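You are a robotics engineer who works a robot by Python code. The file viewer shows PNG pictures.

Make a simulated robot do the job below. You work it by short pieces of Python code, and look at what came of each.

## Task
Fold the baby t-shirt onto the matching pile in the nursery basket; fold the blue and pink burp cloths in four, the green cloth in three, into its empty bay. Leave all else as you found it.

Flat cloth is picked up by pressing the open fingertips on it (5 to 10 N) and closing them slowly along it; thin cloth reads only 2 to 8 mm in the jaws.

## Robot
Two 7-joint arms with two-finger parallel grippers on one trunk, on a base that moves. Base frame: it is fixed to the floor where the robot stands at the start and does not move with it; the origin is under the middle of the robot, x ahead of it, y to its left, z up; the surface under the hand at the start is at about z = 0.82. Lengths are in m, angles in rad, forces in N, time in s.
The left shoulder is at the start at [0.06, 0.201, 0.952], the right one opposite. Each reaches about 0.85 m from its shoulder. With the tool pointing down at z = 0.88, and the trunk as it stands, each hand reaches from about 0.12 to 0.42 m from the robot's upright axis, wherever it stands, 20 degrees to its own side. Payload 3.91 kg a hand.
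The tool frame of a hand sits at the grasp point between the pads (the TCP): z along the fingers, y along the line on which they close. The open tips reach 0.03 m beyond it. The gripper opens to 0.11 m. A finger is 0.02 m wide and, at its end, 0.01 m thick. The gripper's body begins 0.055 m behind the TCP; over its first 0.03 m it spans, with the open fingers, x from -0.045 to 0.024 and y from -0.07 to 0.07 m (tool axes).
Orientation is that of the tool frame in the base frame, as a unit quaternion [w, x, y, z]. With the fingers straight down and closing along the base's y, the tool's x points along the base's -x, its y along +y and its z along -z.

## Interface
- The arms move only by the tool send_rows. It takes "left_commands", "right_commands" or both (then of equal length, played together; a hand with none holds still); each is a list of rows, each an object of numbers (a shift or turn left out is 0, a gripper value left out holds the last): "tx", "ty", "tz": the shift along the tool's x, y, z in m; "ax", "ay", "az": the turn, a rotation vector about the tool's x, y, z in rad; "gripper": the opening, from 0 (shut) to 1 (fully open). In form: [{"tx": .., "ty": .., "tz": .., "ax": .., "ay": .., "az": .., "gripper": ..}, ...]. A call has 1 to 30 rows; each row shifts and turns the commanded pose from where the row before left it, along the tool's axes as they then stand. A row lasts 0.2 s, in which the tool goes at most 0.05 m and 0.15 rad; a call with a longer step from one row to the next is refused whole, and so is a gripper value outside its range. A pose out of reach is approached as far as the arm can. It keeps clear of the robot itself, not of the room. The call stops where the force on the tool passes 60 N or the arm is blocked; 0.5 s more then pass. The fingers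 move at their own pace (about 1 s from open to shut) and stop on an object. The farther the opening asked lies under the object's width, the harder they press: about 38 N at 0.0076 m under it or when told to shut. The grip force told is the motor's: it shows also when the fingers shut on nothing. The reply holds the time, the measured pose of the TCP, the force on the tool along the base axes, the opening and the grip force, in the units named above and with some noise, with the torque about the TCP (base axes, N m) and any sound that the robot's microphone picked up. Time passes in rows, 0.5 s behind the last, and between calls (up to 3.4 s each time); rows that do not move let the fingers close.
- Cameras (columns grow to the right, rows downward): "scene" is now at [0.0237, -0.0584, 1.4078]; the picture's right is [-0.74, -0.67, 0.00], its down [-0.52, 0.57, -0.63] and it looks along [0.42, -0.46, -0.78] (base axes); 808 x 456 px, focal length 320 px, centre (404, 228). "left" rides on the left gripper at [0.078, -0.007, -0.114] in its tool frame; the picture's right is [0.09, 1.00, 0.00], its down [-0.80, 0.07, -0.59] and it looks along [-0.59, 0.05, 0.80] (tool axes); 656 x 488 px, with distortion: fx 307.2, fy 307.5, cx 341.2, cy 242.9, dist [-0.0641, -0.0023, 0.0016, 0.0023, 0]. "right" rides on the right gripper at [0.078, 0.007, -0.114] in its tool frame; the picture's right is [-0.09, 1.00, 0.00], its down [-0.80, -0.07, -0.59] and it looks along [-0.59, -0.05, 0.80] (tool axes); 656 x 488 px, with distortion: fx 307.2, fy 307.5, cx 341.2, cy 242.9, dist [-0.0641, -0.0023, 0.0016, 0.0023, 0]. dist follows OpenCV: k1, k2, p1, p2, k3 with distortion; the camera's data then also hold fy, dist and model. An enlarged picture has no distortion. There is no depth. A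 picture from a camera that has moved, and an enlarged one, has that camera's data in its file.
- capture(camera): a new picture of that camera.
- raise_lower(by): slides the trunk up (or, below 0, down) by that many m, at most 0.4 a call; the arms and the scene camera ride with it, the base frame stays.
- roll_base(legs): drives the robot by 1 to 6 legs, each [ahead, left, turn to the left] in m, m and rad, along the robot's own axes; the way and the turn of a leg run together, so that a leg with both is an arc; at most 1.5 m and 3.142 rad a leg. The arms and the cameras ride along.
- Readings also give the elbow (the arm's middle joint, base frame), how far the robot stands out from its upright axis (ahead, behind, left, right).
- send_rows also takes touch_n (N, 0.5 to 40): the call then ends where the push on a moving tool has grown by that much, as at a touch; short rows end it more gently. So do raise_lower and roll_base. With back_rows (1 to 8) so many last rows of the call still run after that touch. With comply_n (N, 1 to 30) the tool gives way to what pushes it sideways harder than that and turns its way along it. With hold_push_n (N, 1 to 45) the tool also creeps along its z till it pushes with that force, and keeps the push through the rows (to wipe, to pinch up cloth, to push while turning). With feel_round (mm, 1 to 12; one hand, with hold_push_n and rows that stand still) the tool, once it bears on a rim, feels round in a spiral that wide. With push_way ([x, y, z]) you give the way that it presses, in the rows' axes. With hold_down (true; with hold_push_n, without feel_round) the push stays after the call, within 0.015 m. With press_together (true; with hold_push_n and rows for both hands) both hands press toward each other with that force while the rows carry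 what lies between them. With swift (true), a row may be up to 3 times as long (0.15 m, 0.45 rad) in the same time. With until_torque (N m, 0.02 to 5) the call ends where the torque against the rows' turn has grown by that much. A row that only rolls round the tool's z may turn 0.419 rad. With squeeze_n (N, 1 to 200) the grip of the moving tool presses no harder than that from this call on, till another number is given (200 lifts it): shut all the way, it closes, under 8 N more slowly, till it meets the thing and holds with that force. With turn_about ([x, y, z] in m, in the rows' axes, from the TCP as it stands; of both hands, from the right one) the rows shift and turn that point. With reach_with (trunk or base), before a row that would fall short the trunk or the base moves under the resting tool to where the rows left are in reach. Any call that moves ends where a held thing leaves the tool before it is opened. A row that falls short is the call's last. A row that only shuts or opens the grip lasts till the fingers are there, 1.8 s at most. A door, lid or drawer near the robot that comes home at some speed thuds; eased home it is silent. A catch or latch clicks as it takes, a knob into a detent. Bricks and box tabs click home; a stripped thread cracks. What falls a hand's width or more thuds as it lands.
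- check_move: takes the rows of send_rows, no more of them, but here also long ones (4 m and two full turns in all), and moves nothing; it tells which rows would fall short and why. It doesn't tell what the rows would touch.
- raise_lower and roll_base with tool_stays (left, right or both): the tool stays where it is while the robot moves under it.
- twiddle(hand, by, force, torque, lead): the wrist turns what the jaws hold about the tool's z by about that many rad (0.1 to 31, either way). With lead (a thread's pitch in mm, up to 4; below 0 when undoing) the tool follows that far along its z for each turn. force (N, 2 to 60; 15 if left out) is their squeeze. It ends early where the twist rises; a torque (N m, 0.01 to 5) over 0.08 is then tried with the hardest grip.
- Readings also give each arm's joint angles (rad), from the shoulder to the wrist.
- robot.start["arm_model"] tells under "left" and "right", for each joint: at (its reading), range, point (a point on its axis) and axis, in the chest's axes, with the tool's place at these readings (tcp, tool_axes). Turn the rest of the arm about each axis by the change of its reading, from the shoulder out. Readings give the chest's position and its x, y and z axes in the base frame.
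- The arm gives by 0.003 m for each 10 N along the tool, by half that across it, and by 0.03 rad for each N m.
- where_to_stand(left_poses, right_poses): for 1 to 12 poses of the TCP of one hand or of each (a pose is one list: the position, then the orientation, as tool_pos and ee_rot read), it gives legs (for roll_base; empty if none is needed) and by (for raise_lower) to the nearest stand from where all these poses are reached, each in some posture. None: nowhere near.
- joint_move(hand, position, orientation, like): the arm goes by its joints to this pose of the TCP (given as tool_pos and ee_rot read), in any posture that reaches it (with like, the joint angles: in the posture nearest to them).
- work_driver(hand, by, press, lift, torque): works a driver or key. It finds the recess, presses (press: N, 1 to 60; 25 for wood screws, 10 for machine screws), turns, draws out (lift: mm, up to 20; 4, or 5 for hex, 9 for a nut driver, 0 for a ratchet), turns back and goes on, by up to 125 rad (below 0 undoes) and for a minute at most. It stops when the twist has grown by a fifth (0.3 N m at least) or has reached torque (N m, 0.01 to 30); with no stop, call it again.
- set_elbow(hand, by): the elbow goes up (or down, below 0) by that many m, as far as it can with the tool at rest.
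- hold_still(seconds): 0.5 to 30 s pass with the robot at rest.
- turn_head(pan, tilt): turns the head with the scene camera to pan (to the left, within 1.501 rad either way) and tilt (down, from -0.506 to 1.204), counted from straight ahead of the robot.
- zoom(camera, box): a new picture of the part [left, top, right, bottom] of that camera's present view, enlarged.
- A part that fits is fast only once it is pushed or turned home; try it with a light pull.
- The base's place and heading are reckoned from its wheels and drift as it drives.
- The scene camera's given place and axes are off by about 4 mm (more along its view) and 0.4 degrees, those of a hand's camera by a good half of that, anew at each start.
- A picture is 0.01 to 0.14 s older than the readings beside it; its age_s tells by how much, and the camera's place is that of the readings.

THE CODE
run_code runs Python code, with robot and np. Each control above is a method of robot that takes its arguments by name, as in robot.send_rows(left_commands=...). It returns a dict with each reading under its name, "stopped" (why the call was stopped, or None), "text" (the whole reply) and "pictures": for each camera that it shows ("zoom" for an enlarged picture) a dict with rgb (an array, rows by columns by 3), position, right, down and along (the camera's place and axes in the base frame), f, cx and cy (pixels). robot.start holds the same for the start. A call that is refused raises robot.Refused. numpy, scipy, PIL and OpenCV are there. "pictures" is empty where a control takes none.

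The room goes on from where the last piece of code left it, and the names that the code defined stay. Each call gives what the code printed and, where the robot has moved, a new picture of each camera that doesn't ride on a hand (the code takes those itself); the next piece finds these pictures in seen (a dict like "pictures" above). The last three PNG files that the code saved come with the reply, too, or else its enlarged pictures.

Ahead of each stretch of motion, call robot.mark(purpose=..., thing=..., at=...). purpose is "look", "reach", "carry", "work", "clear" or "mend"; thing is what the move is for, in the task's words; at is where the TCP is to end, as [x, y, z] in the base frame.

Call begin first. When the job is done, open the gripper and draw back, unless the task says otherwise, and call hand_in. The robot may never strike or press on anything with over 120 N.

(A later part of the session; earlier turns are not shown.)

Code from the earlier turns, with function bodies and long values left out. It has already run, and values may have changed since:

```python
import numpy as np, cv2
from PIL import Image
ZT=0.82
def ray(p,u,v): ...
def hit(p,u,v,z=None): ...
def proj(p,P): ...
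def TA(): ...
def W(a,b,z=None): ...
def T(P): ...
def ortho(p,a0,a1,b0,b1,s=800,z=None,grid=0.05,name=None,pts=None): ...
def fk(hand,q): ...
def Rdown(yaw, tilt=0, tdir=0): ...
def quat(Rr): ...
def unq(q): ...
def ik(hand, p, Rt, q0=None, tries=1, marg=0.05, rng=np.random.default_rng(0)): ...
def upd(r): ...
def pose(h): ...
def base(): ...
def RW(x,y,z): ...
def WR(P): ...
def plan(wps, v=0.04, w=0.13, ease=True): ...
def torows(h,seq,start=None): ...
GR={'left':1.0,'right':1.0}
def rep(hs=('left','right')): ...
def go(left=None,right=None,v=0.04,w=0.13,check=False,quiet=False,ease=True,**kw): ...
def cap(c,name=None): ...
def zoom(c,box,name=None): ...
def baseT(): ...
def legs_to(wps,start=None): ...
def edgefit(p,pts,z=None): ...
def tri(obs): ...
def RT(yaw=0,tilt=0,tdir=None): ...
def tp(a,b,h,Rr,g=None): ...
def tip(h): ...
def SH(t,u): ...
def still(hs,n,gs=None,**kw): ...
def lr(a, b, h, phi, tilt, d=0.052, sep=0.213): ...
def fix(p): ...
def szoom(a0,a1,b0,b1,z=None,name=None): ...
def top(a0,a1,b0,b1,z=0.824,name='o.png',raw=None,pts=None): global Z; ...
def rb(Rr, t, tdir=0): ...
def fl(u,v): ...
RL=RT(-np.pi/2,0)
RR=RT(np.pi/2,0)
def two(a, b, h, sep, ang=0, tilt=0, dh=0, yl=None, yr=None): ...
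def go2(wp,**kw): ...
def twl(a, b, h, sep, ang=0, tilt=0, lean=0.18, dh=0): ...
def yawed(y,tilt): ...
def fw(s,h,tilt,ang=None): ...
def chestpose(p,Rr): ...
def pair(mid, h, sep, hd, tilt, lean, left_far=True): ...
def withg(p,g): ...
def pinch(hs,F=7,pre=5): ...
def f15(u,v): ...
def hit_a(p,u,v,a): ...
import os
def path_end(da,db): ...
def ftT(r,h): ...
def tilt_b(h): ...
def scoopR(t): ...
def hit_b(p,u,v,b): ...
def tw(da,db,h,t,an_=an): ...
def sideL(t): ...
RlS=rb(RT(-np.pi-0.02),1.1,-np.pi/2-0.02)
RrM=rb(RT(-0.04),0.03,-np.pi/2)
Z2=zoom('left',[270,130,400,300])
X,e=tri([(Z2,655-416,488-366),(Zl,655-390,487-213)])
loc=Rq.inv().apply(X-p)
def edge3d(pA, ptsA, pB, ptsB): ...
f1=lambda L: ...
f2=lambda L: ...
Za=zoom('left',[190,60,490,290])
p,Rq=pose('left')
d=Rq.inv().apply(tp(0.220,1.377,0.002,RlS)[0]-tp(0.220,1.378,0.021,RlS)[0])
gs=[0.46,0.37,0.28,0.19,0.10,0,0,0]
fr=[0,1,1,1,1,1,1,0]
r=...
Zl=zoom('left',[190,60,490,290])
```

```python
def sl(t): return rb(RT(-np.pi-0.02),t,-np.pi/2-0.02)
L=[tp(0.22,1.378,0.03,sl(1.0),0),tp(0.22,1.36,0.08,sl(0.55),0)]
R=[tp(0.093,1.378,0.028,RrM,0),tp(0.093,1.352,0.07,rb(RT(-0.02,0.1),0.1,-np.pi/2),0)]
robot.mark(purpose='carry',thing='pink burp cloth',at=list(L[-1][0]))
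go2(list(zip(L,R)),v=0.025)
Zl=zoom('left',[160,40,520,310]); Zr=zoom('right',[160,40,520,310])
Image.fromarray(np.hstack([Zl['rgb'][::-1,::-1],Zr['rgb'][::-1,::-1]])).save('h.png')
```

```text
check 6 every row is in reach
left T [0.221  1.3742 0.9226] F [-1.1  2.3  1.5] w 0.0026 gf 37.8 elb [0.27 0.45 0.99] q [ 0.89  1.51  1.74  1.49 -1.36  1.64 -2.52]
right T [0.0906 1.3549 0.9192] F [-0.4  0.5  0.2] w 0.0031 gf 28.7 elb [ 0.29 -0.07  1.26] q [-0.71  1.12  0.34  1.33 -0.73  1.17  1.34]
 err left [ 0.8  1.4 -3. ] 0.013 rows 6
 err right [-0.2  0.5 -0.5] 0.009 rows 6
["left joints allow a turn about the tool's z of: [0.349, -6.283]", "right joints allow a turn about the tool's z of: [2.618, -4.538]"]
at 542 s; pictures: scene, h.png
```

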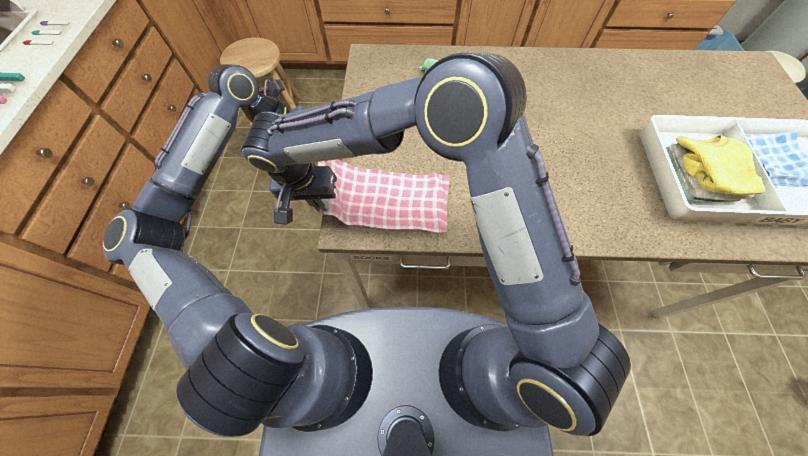

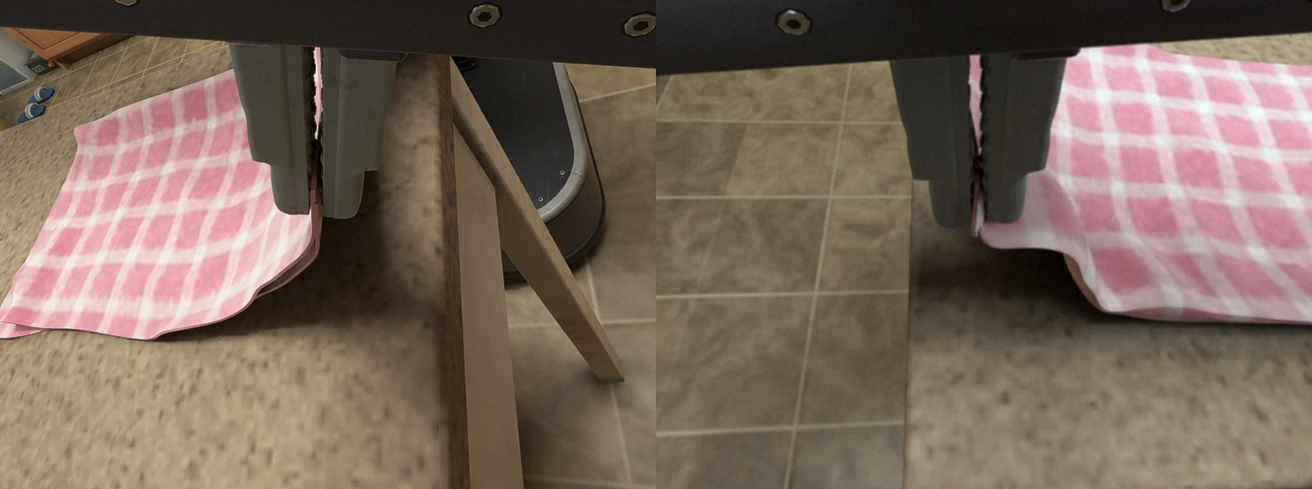

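```python
def pr2(mid,h,sep,hd,tl,tr,lean,dh=0.0):
    n=np.array([np.cos(hd+np.pi/2),np.sin(hd+np.pi/2)])*np.sqrt(sep**2-dh**2)/2
    l=tp(mid[0]+n[0],mid[1]+n[1],h+dh/2,rb(RT(hd-np.pi/2,lean),tl,hd))
    r=tp(mid[0]-n[0],mid[1]-n[1],h-dh/2,rb(RT(hd+np.pi/2,lean),tr,hd))
    return l,r
sp=0.128
wp=[pr2((0.16,1.32),0.16,sp,-np.pi/2,0.35,0.15,0.1,0.012),pr2((0.17,1.26),0.26,sp,-1.35,0.2,0.15,0.1,0.014),pr2((0.20,1.20),0.345,sp,-0.8,0.2,0.2,0.1,0.014),pr2((0.25,1.175),0.42,sp,0,0.35,0.35,0.1,0.014)]
robot.mark(purpose='carry',thing='pink burp cloth',at=list(wp[-1][0][0]))
go2(wp,v=0.035)
Zh=fix(zoom('scene',[290,0,520,170],'z.png'))
pl=cap('left'); pr=cap('right')
Image.fromarray(np.hstack([pl['rgb'][::-1,::-1],pr['rgb'][::-1,::-1]])).save('h.png')
```

```text
check 18 every row is in reach
left T [0.2401 1.2409 1.2749] F [-0.2  1.4  1.4] w 0.0026 gf 38.1 elb [0.27 0.27 1.31] q [-0.1   0.68  1.05  0.86 -1.03  1.76 -0.9 ]
right T [0.2359 1.1081 1.2627] F [-0.5  0.1  0.3] w 0.0032 gf 28.7 elb [ 0.24 -0.26  1.34] q [-0.21  0.58  0.68  0.94 -0.77  1.61 -0.95]
 err left [ 0.3  0.7 -0.1] 0.002 rows 18
 err right [ 2.6 -2.9  1.7] 0.009 rows 18
["left joints allow a turn about the tool's z of: [2.094, -4.014]", "right joints allow a turn about the tool's z of: [4.189, -2.094]"]
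at 548 s; pictures: scene, z.png, h.png
```

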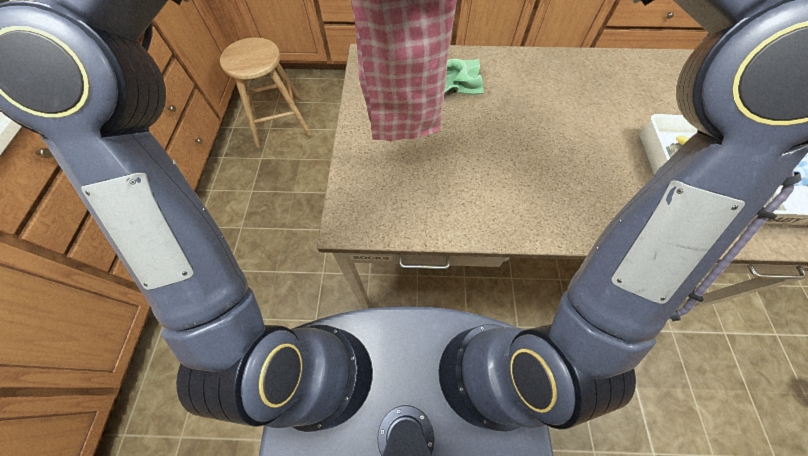

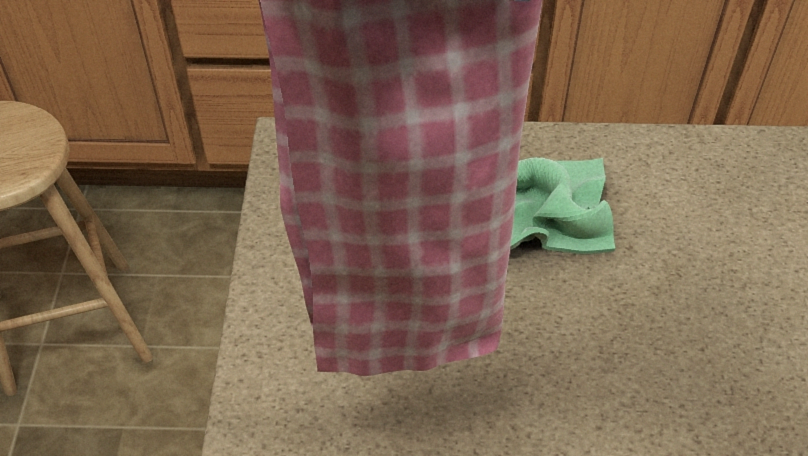

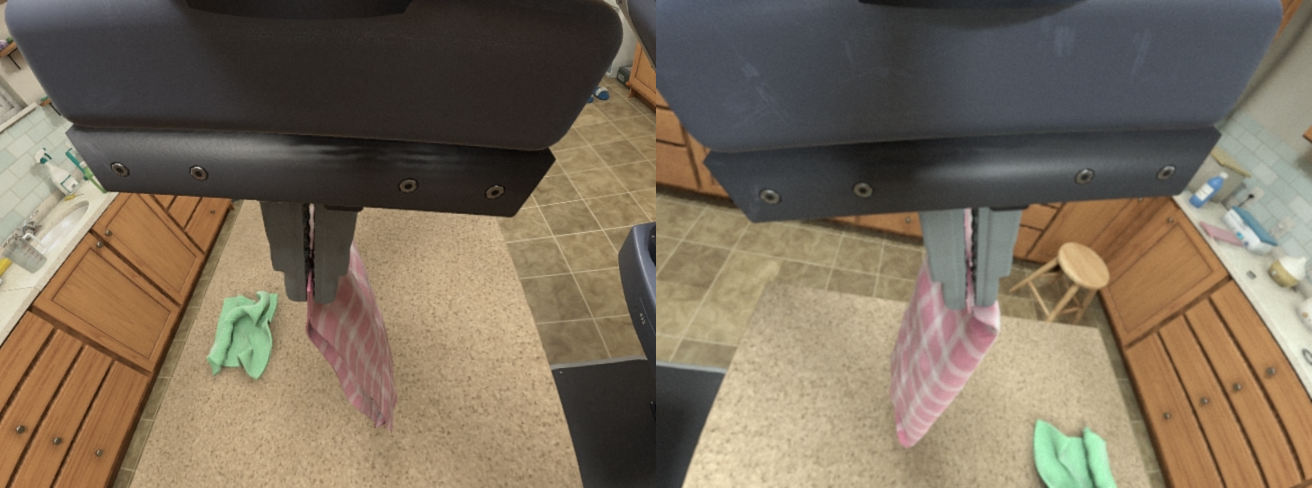

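```python
X1,e1=tri([(pl,655-391,487-428),(Zh,318,371)]); X2,e2=tri([(pr,655-249,487-446),(Zh,498,348)])
print(T(X1)-[0,0,ZT],e1,T(X2)-[0,0,ZT],e2,np.linalg.norm(X1-X2)); print(tip('left'),tip('right'))
robot.mark(purpose='carry',thing='pink burp cloth',at=list(W(0.28,0.39,ZT+0.45)))
r=upd(robot.roll_base(legs=legs_to([(-0.278,0.33,0)])))
print(r['stopped'],baseT()); print(tip('left'),tip('right'))
top(0.0,0.45,0.0,0.6,0.828,'t.png')
```

```text
[0.25706159 1.24389196 0.10410588] [0.0023 0.0023] [0.27077435 1.0872294  0.11364619] [0.002 0.002] 0.1575506726054396
[0.25036596 1.2380081  0.42684933] [0.24632947 1.11092603 0.4147236 ]
None [-0.27218941  0.32047204 -0.00717298]
[0.28032713 0.38407931 0.42694816] [0.27661989 0.25714447 0.41439975]
at 553 s; pictures: scene, t.png
```

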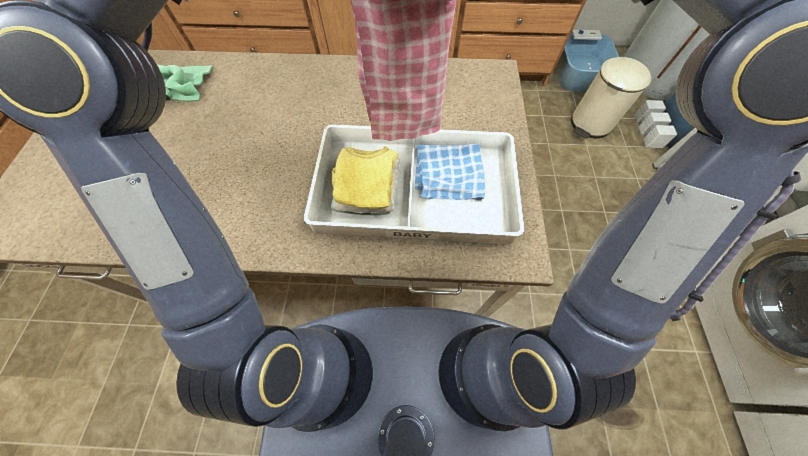

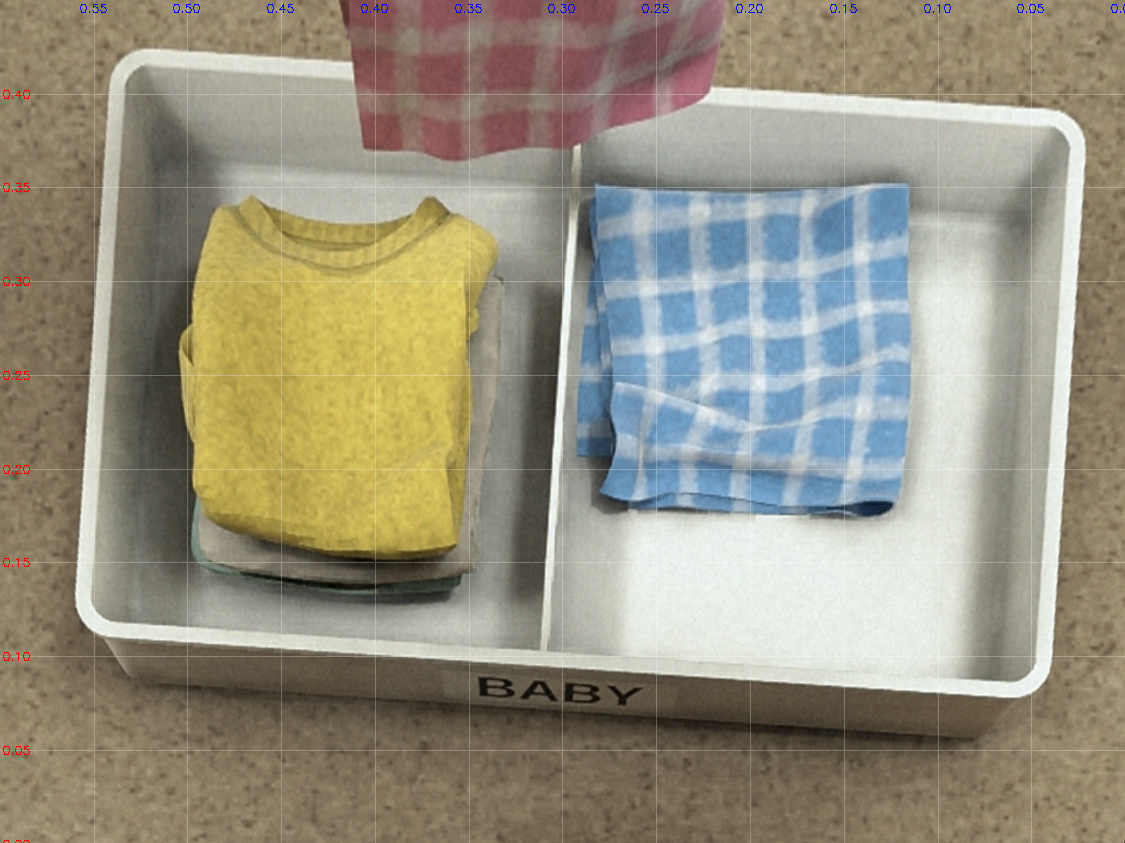

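```python
wp=[pr2((0.295,0.24),0.42,sp,-0.08,0.35,0.35,0.1,0.017),pr2((0.305,0.196),0.395,sp,-0.12,0.35,0.35,0.1,0.018),pr2((0.305,0.194),0.355,sp,-0.12,0.35,0.35,0.1,0.018)]
robot.mark(purpose='carry',thing='pink burp cloth',at=list(wp[-1][0][0]))
go2(wp,v=0.025)
Zb=szoom(0.15,0.45,0.03,0.33,0.84,'z.png')
pl=cap('left'); pr=cap('right')
Image.fromarray(np.hstack([pl['rgb'][::-1,::-1],pr['rgb'][::-1,::-1]])).save('h.png')
```

```text
check 8 every row is in reach
left T [0.3029 0.2609 1.2118] F [0.3 1.9 0.3] w 0.0026 gf 38.0 elb [0.32 0.18 1.28] q [-0.34  0.94  0.98  0.7  -1.13  1.66 -0.9 ]
right T [0.2868 0.1282 1.1939] F [-1.3 -0.4  0.7] w 0.0032 gf 28.7 elb [ 0.2  -0.32  1.34] q [ 0.14  0.45  0.63  1.19 -0.66  1.37 -1.06]
 err left [ 0.1  0.2 -0.2] 0.006 rows 8
 err right [ 1.   0.6 -0.1] 0.003 rows 8
["left joints allow a turn about the tool's z of: [2.094, -4.014]", "right joints allow a turn about the tool's z of: [4.189, -2.094]"]
at 556 s; pictures: scene, z.png, h.png
```

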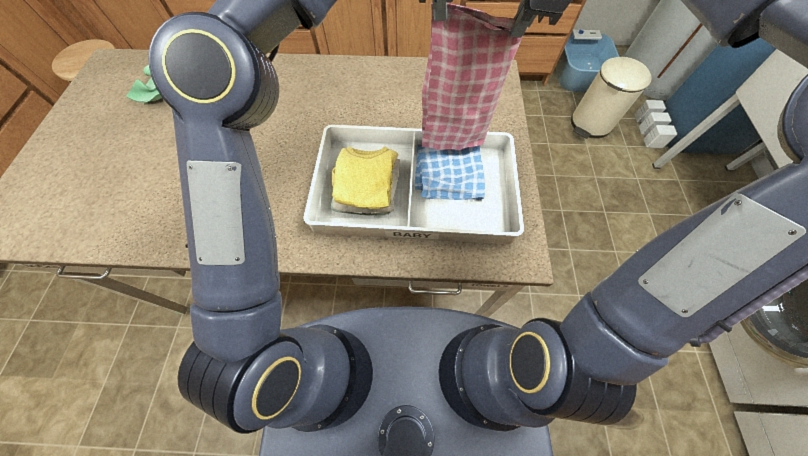

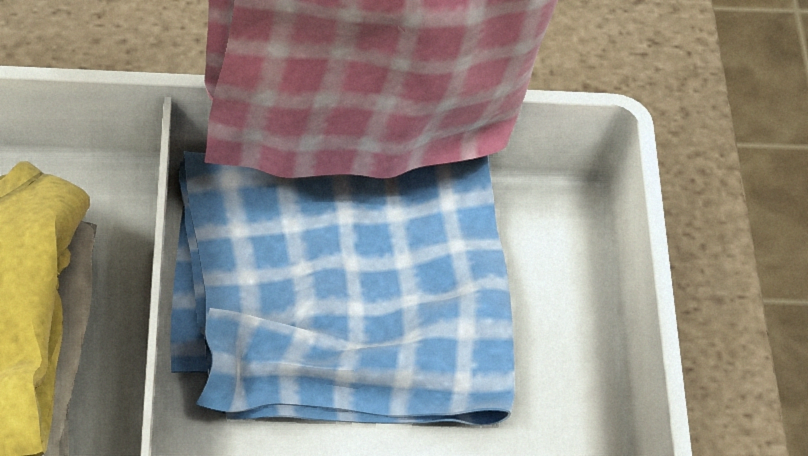

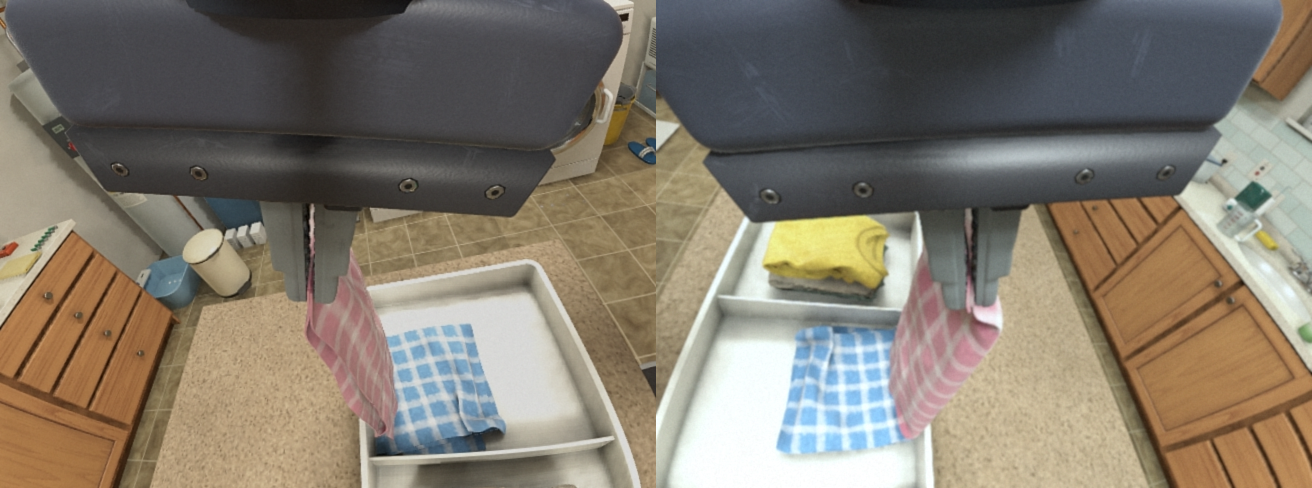

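```python
X1,e1=tri([(pl,655-389,487-437),(Zb,206,161)]); X2,e2=tri([(pr,655-250,487-438),(Zb,503,150)])
print(T(X1)-[0,0,ZT],e1,T(X2)-[0,0,ZT],e2)
for nm,o in [('blue near left tab',[(pl,655-506,487-430),(Zb,197,404)]),('blue near right',[(pl,655-470,487-324),(Zb,513,415)]),('wave',[(pl,655-472,487-433),(Zb,210,309)]),('far left',[(pl,655-376,487-441),(Zb,186,153)])]:
    X,e=tri(o); print(nm,(T(X)-[0,0,ZT]).round(3),e)
```

```text
[0.32470251 0.26932609 0.03112993] [0.0025 0.0025] [0.31953457 0.11531759 0.04141706] [0.0022 0.0022]
blue near left tab [0.182 0.278 0.017] [0.0024 0.0024]
blue near right [0.176 0.123 0.013] [0.0011 0.0011]
wave [0.225 0.274 0.036] [0.0014 0.0014]
far left [0.343 0.274 0.018] [0.0073 0.0073]
at 556 s; pictures: none, as the robot has not moved
```

```python
wp=[pr2((0.297,0.195),0.333,sp,-0.11,0.35,0.35,0.1,0.017),pr2((0.245,0.197),0.293,sp,-0.08,0.3,0.3,0.1,0.017),pr2((0.16,0.200),0.215,sp,-0.03,0.15,0.15,0.1,0.016),pr2((0.075,0.204),0.138,sp,0.02,-0.05,-0.05,0.1,0.014)]
robot.mark(purpose='work',thing='pink burp cloth',at=list(wp[-1][0][0]))
go2(wp,v=0.028)
top(0.03,0.42,0.02,0.36,0.842,'t.png','raw.png')
pl=cap('left'); pr=cap('right')
Image.fromarray(np.hstack([pl['rgb'][::-1,::-1],pr['rgb'][::-1,::-1]])).save('h.png')
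```

```text
check 13 every row is in reach
left T [0.0756 0.2724 0.9935] F [0.7 2.3 0.2] w 0.0026 gf 37.7 elb [0.31 0.28 1.27] q [-0.01  0.85  1.02  1.82 -0.87  1.25 -0.13]
right T [0.0775 0.1365 0.98  ] F [-1.1 -0.5  0.7] w 0.0032 gf 28.8 elb [ 0.14 -0.35  1.35] q [ 0.42  0.27  0.65  2.09 -0.48  0.99 -1.08]
 err left [-1.7 -0.6 -1.3] 0.01 rows 13
 err right [ 0.9  0.3 -0.8] 0.006 rows 13
["left joints allow a turn about the tool's z of: [3.142, -4.712]", "right joints allow a turn about the tool's z of: [4.189, -2.618]"]
at 559 s; pictures: scene, raw.png, t.png, h.png
```

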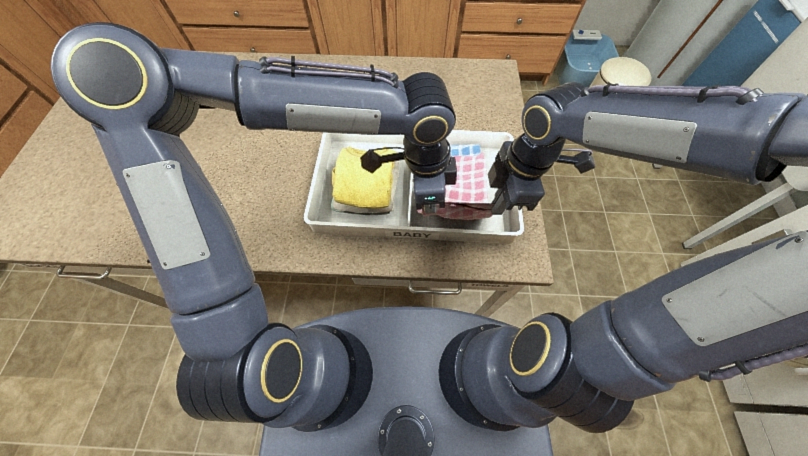

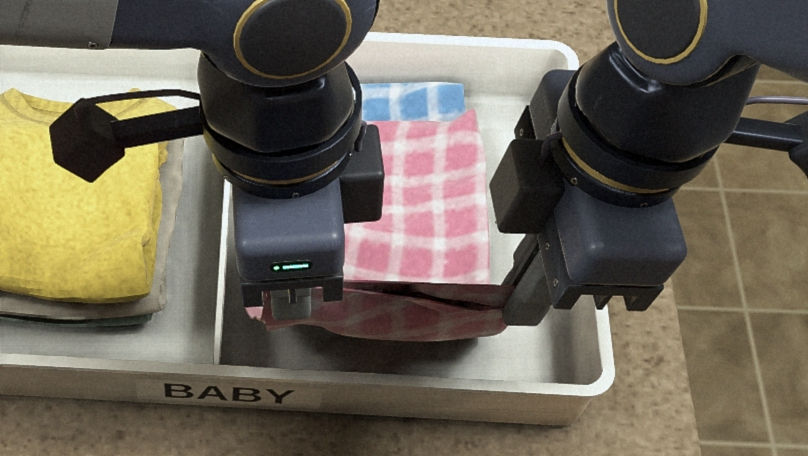

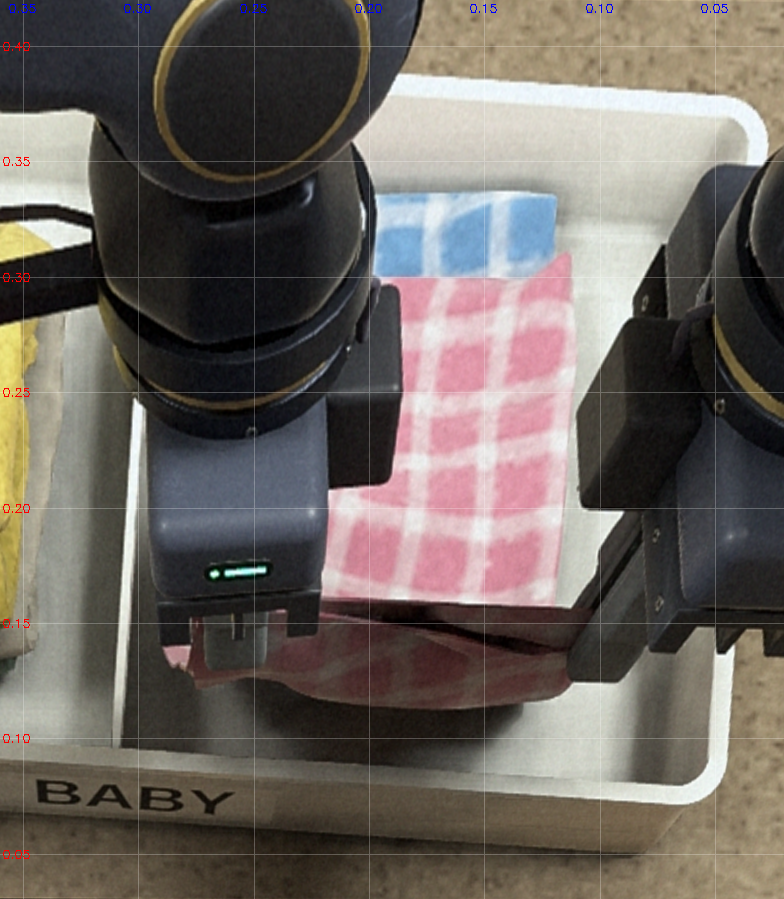

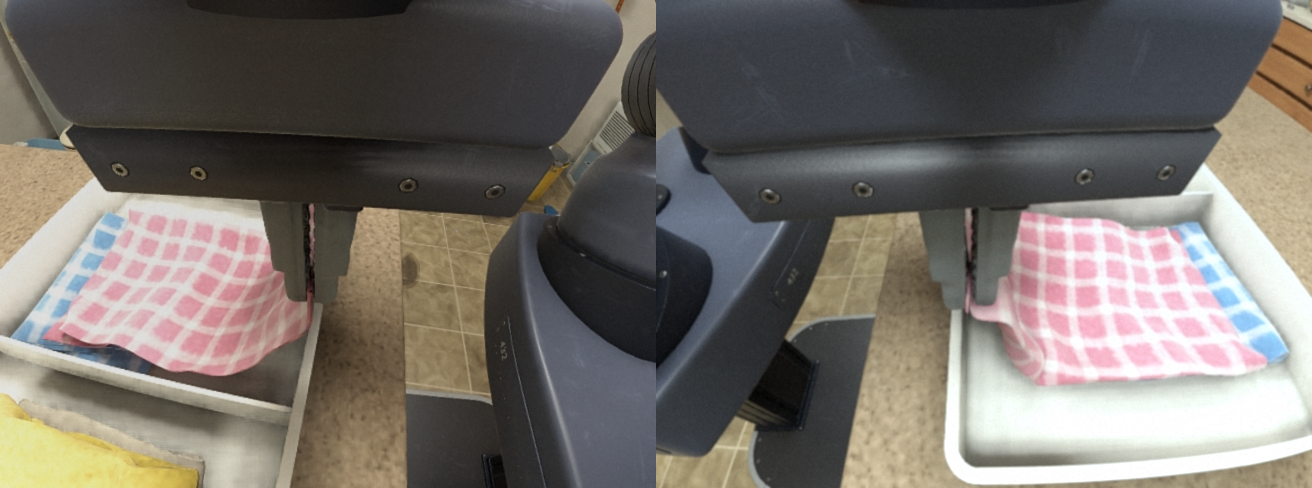

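```python
Zl=zoom('left',[500,110,656,300]); Zr=zoom('right',[10,90,210,290])
Image.fromarray(np.hstack([Zl['rgb'][::-1,::-1][:488],Zr['rgb'][::-1,::-1][:488]])).save('h.png')
for nm,o in [('far left',[(pl,655-48,487-337),(pr,655-522,487-227)]),('far right',[(pl,655-130,487-210),(pr,655-611,487-365)])]:
    X,e=tri(o); print(nm,(T(X)-[0,0,ZT]).round(3),e)
a=ortho(pl,0.1,0.36,0.08,0.32,s=2400,z=0.843,grid=0.02,name='l.png'); b=ortho(pr,0.1,0.36,0.08,0.32,s=2400,z=0.843,grid=0.02,name='r.png')
Image.fromarray(np.hstack([np.array(Image.open('l.png')),np.array(Image.open('r.png'))])).save('lr.png'); os.remove('l.png'); os.remove('r.png')
```

```text
far left [0.315 0.274 0.013] [0.0028 0.0028]
far right [0.311 0.111 0.021] [0.0004 0.0004]
at 559 s; pictures: h.png, lr.png
```

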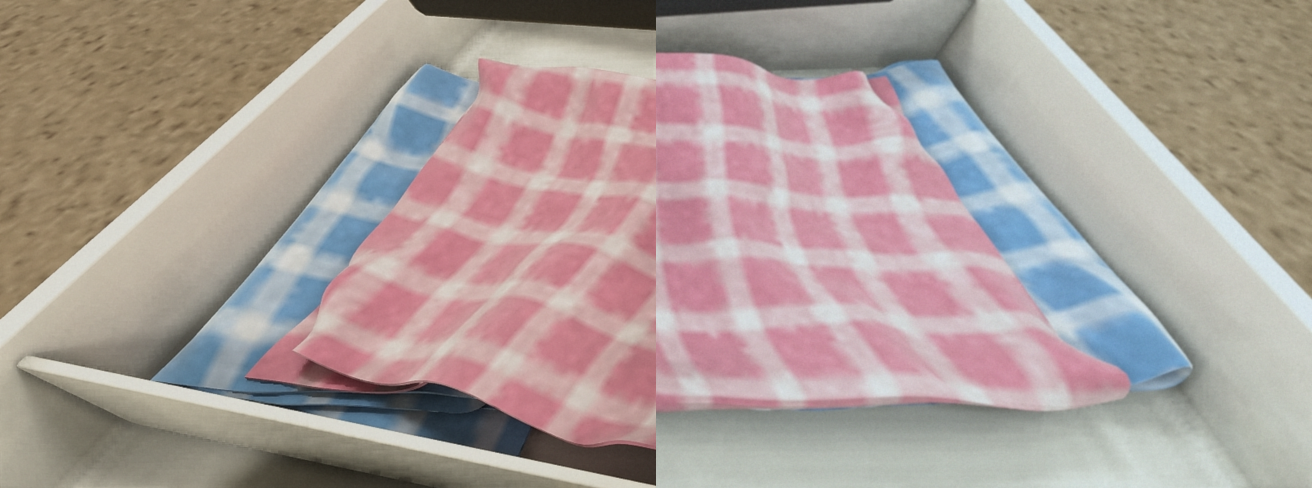

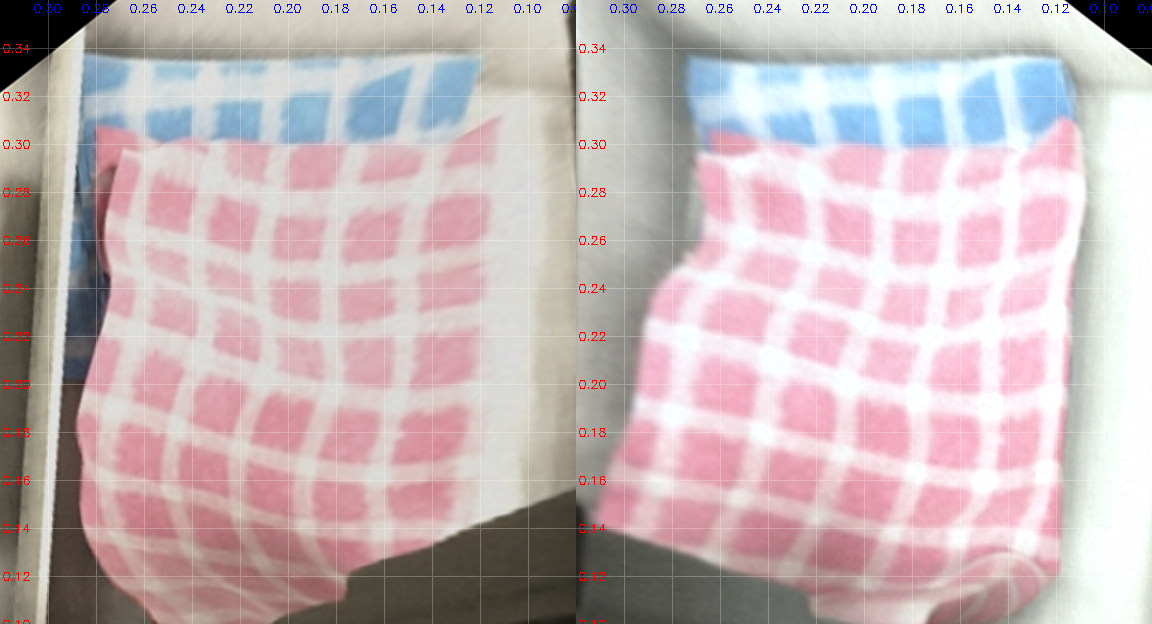

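```python
def fb(da,h,t,hd=-0.125,dh=0.0,db=0.0): return pr2((0.279+da,0.1925+db),h,sp,hd,t,t,0.1,dh)
wp=[fb(-0.165,0.140,-0.15,-0.03,0.015,0.008),fb(-0.082,0.108,-0.25,-0.08,0.011,0.004),fb(-0.027,0.066,-0.3,-0.11,0.005,0.001),fb(0,0.039,-0.32)]
robot.mark(purpose='work',thing='pink burp cloth',at=list(wp[-1][0][0]))
go2(wp,v=0.022)
top(0.08,0.40,0.04,0.34,0.848,'t.png')
Zl=zoom('left',[100,40,540,360]); Zr=zoom('right',[130,40,570,360])
Image.fromarray(np.hstack([Zl['rgb'][::-1,::-1],Zr['rgb'][::-1,::-1]])).save('h.png')
```

```text
check 13 every row is in reach
left T [0.2975 0.2579 0.8878] F [-1.1  1.4  0.9] w 0.0026 gf 37.6 elb [0.39 0.15 1.11] q [-0.2   1.5   0.84  0.54 -0.92  1.72 -1.  ]
right T [0.28   0.1239 0.8867] F [ 0.3  0.1 -0.1] w 0.0032 gf 29.2 elb [ 0.34 -0.32  1.2 ] q [ 0.24  1.04  0.45  1.1  -0.56  1.44 -1.13]
 err left [-0.6  0.6  0.5] 0.001 rows 13
 err right [ 0.8  0.6 -0.6] 0.005 rows 13
["left joints allow a turn about the tool's z of: [1.92, -4.014]", "right joints allow a turn about the tool's z of: [4.887, -2.094]"]
at 563 s; pictures: scene, t.png, h.png
```

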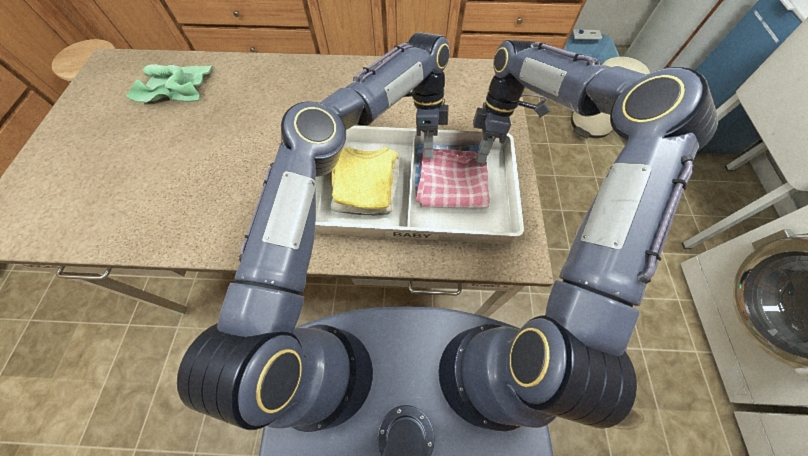

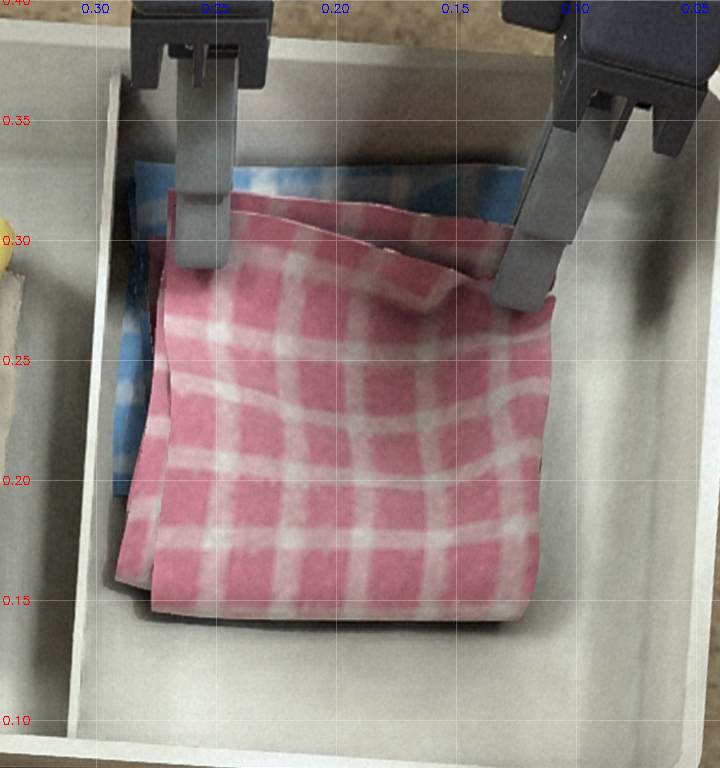

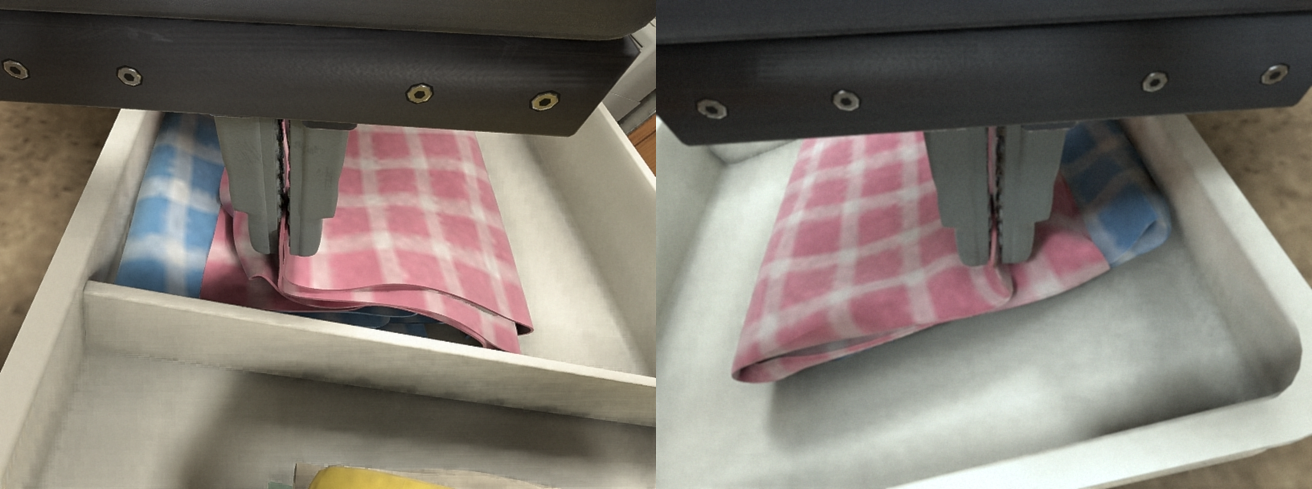

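```python
robot.mark(purpose='clear',thing='pink burp cloth',at=list(W(0.2,0.40,ZT+0.23)))
still(['left','right'],2,gs=[0.1,0.15])
def one(h,a,b,hh,t,g):
    return tp(a,b,hh,rb(RT(-0.125+(-np.pi/2 if h=='left' else np.pi/2),0.1),t,-0.125),g)
L=[one('left',0.298,0.255,0.038,-0.3,0.15),one('left',0.308,0.254,0.038,-0.25,0.15),one('left',0.305,0.256,0.10,-0.15,0.2),tp(0.20,0.44,0.20,RL,0.3)]
R=[one('right',0.289,0.127,0.037,-0.3,0.15),one('right',0.304,0.125,0.036,-0.22,0.15),one('right',0.30,0.122,0.10,-0.15,0.2),tp(0.20,0.06,0.20,RR,0.3)]
go2(list(zip(L[:2],R[:2])),v=0.012,quiet=True,touch_n=8)
go2(list(zip(L[2:],R[2:])),v=0.04)
top(0.05,0.40,0.02,0.34,0.845,'t.png','raw.png')
pl=cap('left'); pr=cap('right')
Image.fromarray(np.hstack([pl['rgb'][::-1,::-1],pr['rgb'][::-1,::-1]])).save('h.png')
```

```text
check 4 every row is in reach
check 10 every row is in reach
left T [0.1989 0.4403 1.0492] F [-0.2  1.1  0.8] w 0.0335 gf 0.1 elb [0.26 0.36 1.28] q [ 0.33  0.68  1.01  1.57 -0.86  1.48 -0.72]
right T [0.2005 0.0604 1.0496] F [0.  0.1 0.2] w 0.0322 gf 0.1 elb [ 0.19 -0.35  1.33] q [ 0.37  0.42  0.55  1.56 -0.57  1.33 -1.25]
 err left [ 0.4 -1.  -0.8] 0.008 rows 10
 err right [-0.6  0.2 -0.4] 0.009 rows 10
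["left joints allow a turn about the tool's z of: [2.443, -4.014]", "right joints allow a turn about the tool's z of: [4.538, -1.92]"]
at 573 s; pictures: scene, raw.png, t.png, h.png
```

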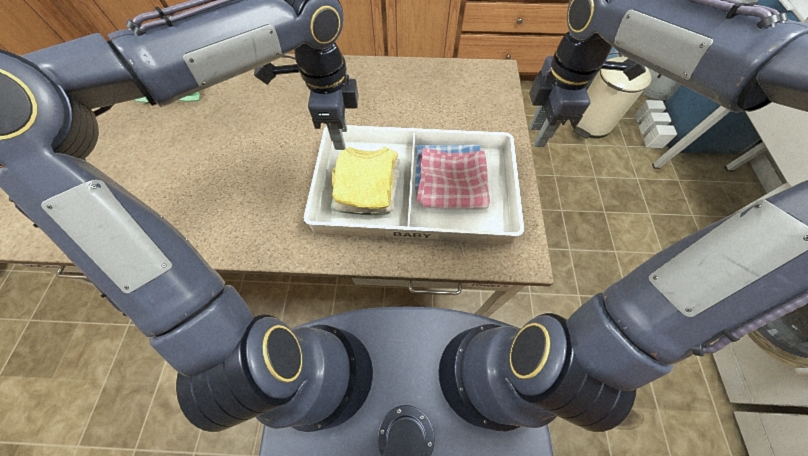

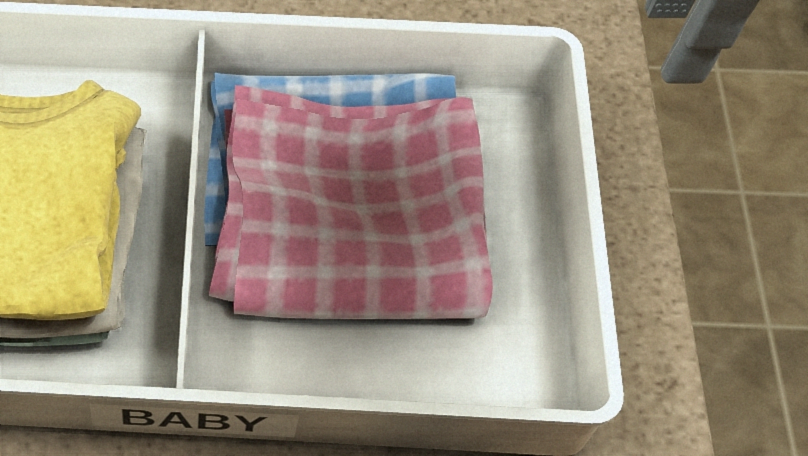

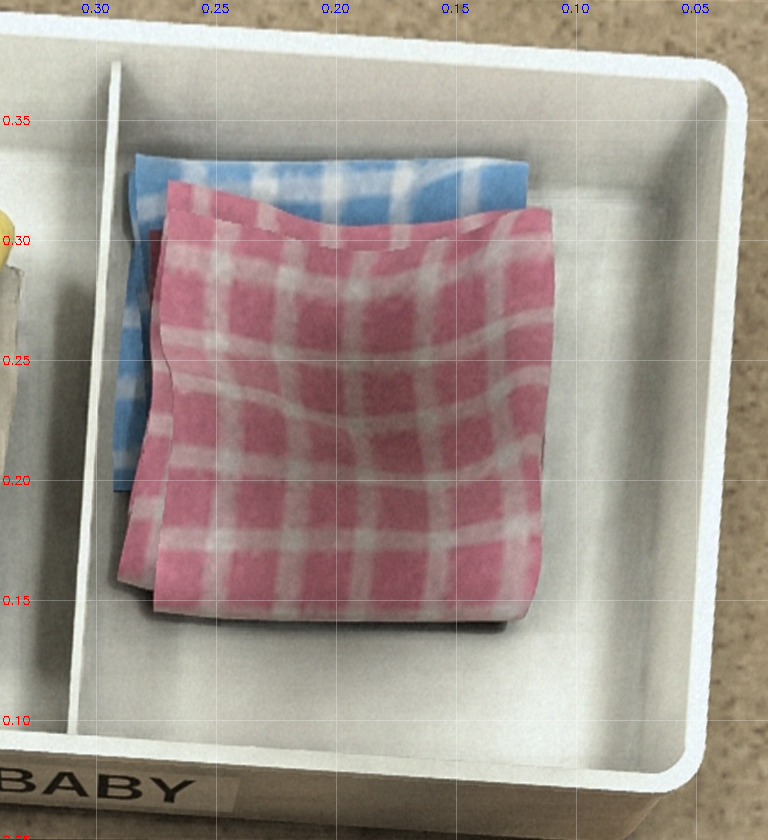

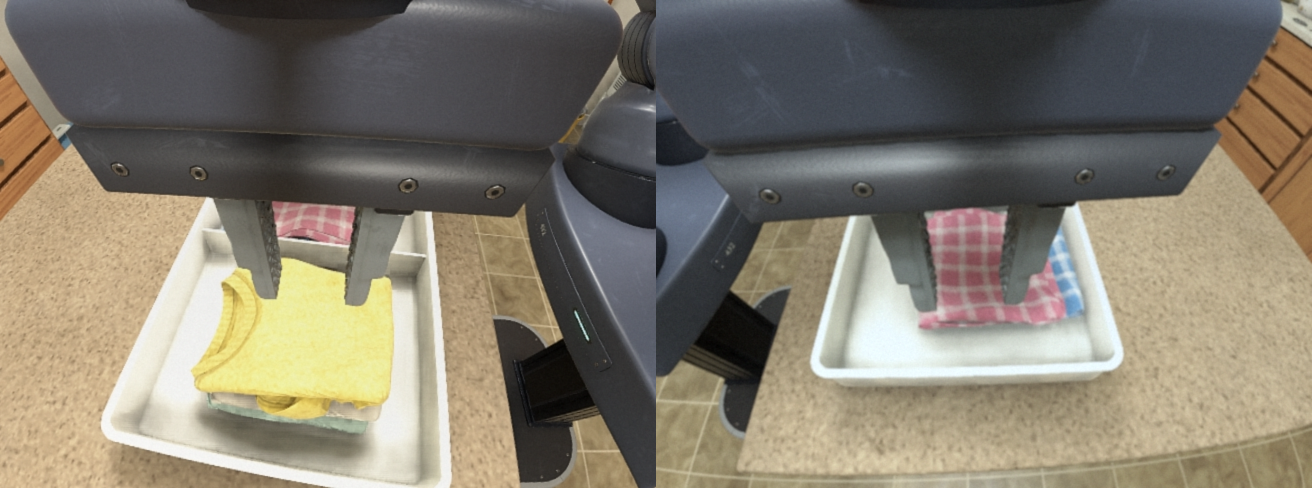

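```python
S=fix(cap('scene'))
Ze=fix(zoom('scene',[0,200,200,313],'e1.png')); Ze2=fix(zoom('scene',[420,220,600,321],'e2.png'))
print([T(hit(S,u,v,ZT)).round(3) for u,v in [(552,279),(400,274),(150,266),(10,261)]])
print(baseT())
print(T(np.array(S['position'])))
# chest front from the scene picture
print([T(hit(S,404,308,z)).round(3) for z in (1.0,1.1,1.15)])
```

```text
[array([-0.024, -0.005,  0.82 ]), array([-0.011,  0.329,  0.82 ]), array([0.01 , 0.891, 0.82 ]), array([0.024, 1.214, 0.82 ])]
[-0.2720712   0.32063336 -0.00717298]
[-0.23739532  0.31939903  1.5003    ]
[array([-0.126,  0.32 ,  1.   ]), array([-0.148,  0.32 ,  1.1  ]), array([-0.159,  0.32 ,  1.15 ])]
at 573 s; pictures: e1.png, e2.png
```

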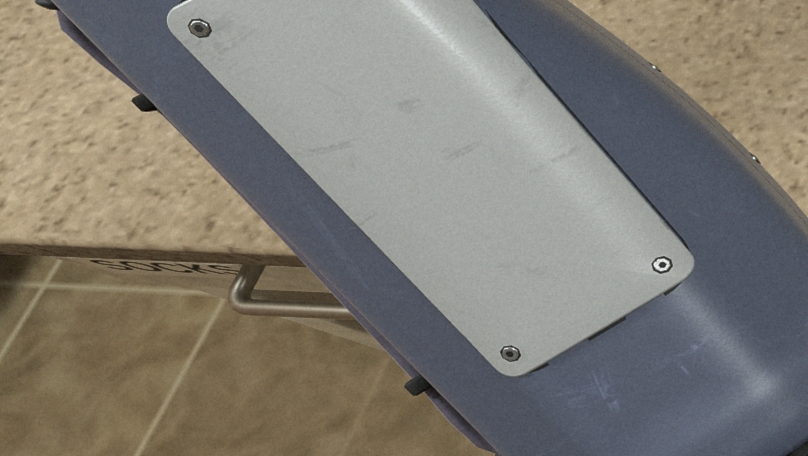

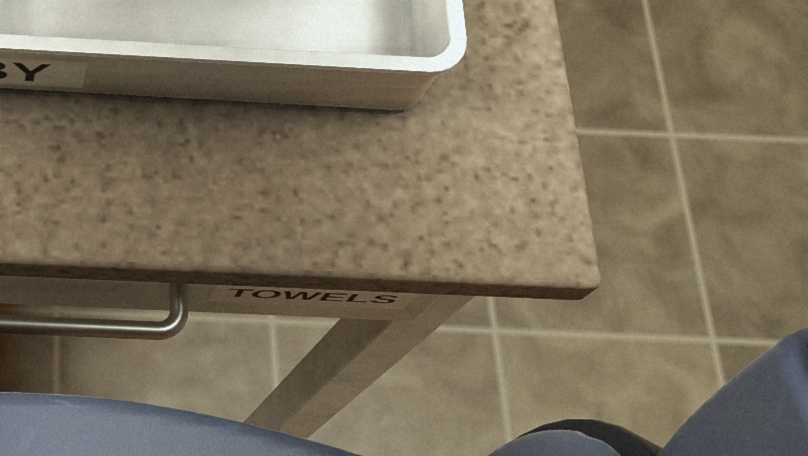

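```python
robot.mark(purpose='reach',thing='green burp cloth',at=list(W(0.28,0.97,ZT+0.23)))
r=upd(robot.roll_base(legs=legs_to([(-0.262,0.56,-0.03),(-0.222,0.86,-0.035)])))
print(r['stopped'],baseT())
S=fix(cap('scene')); print([T(hit(S,u,v,ZT)).round(3) for u,v in [(400,288)]])
top(0.42,0.76,0.86,1.24,0.825,'t.png','raw.png')
```

```text
None [-0.21967299  0.86044966 -0.05417298]
[array([0.007, 0.856, 0.82 ])]
at 577 s; pictures: scene, raw.png, t.png
```

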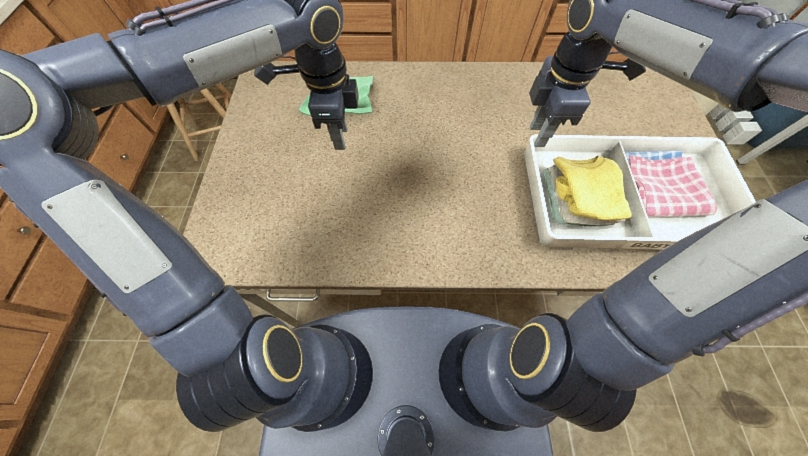

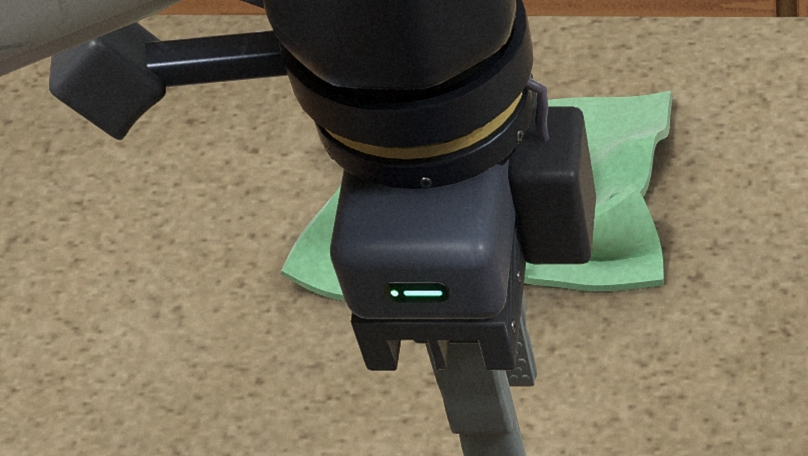

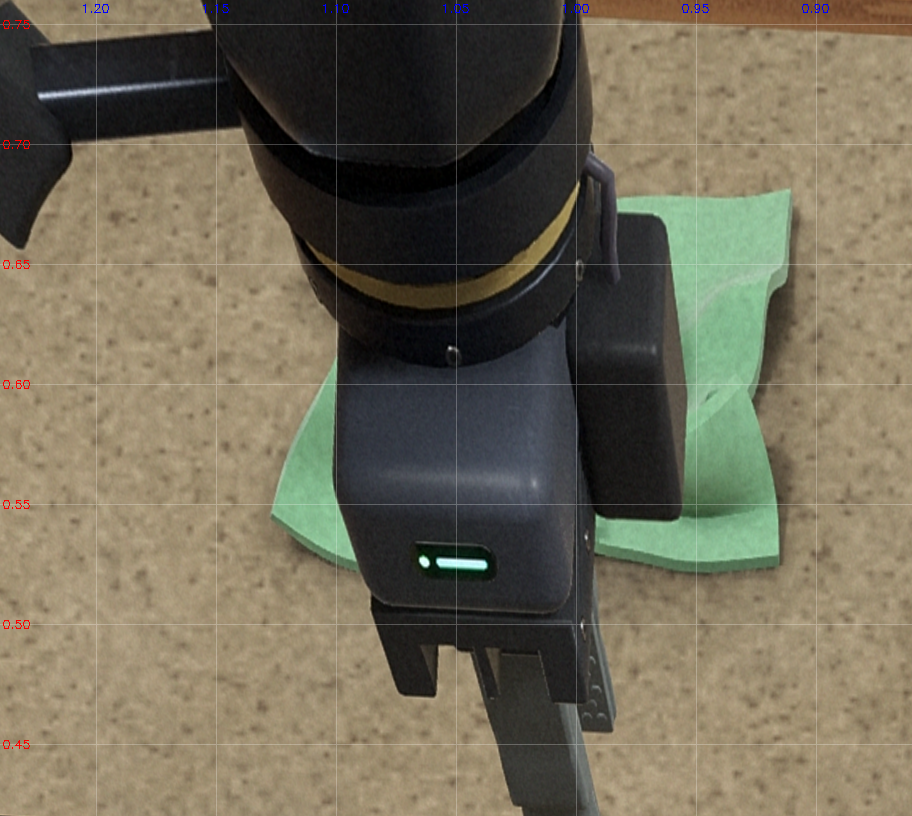

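```python
RlG=RT(-0.03,0.36)
L=[tp(0.40,0.95,0.13,RT(-0.7,0.2,0),0.35),tp(0.525,0.93,0.05,RlG,0.35)]
go(left=L+[tp(0.545,0.93,0.0,RlG,0.35)],check=True)
robot.mark(purpose='reach',thing='green burp cloth',at=list(L[-1][0]))
r=go(left=L,check=True)
if 'every row' in r['text']: go(left=L)
pl=cap('left'); ortho(pl,0.48,0.62,0.87,1.01,s=5000,z=0.825,grid=0.02,name='l.png')
Image.fromarray(pl['rgb'][::-1,::-1]).save('h.png')
Zg=szoom(0.48,0.72,0.88,1.16,0.83,'z.png')
```

```text
check 15 every row is in reach
check 14 every row is in reach
left T [0.5152 0.9291 0.8981] F [-0.1  0.9  0.7] w 0.0396 gf 0.2 elb [0.38 0.24 1.15] q [ 0.02  1.28  0.56  0.72 -1.08  1.07  0.52]
 err left [0.5 1.3 0. ] 0.005 rows 14
["left joints allow a turn about the tool's z of: [3.491, -2.618]"]
at 580 s; pictures: scene, l.png, h.png, z.png
```

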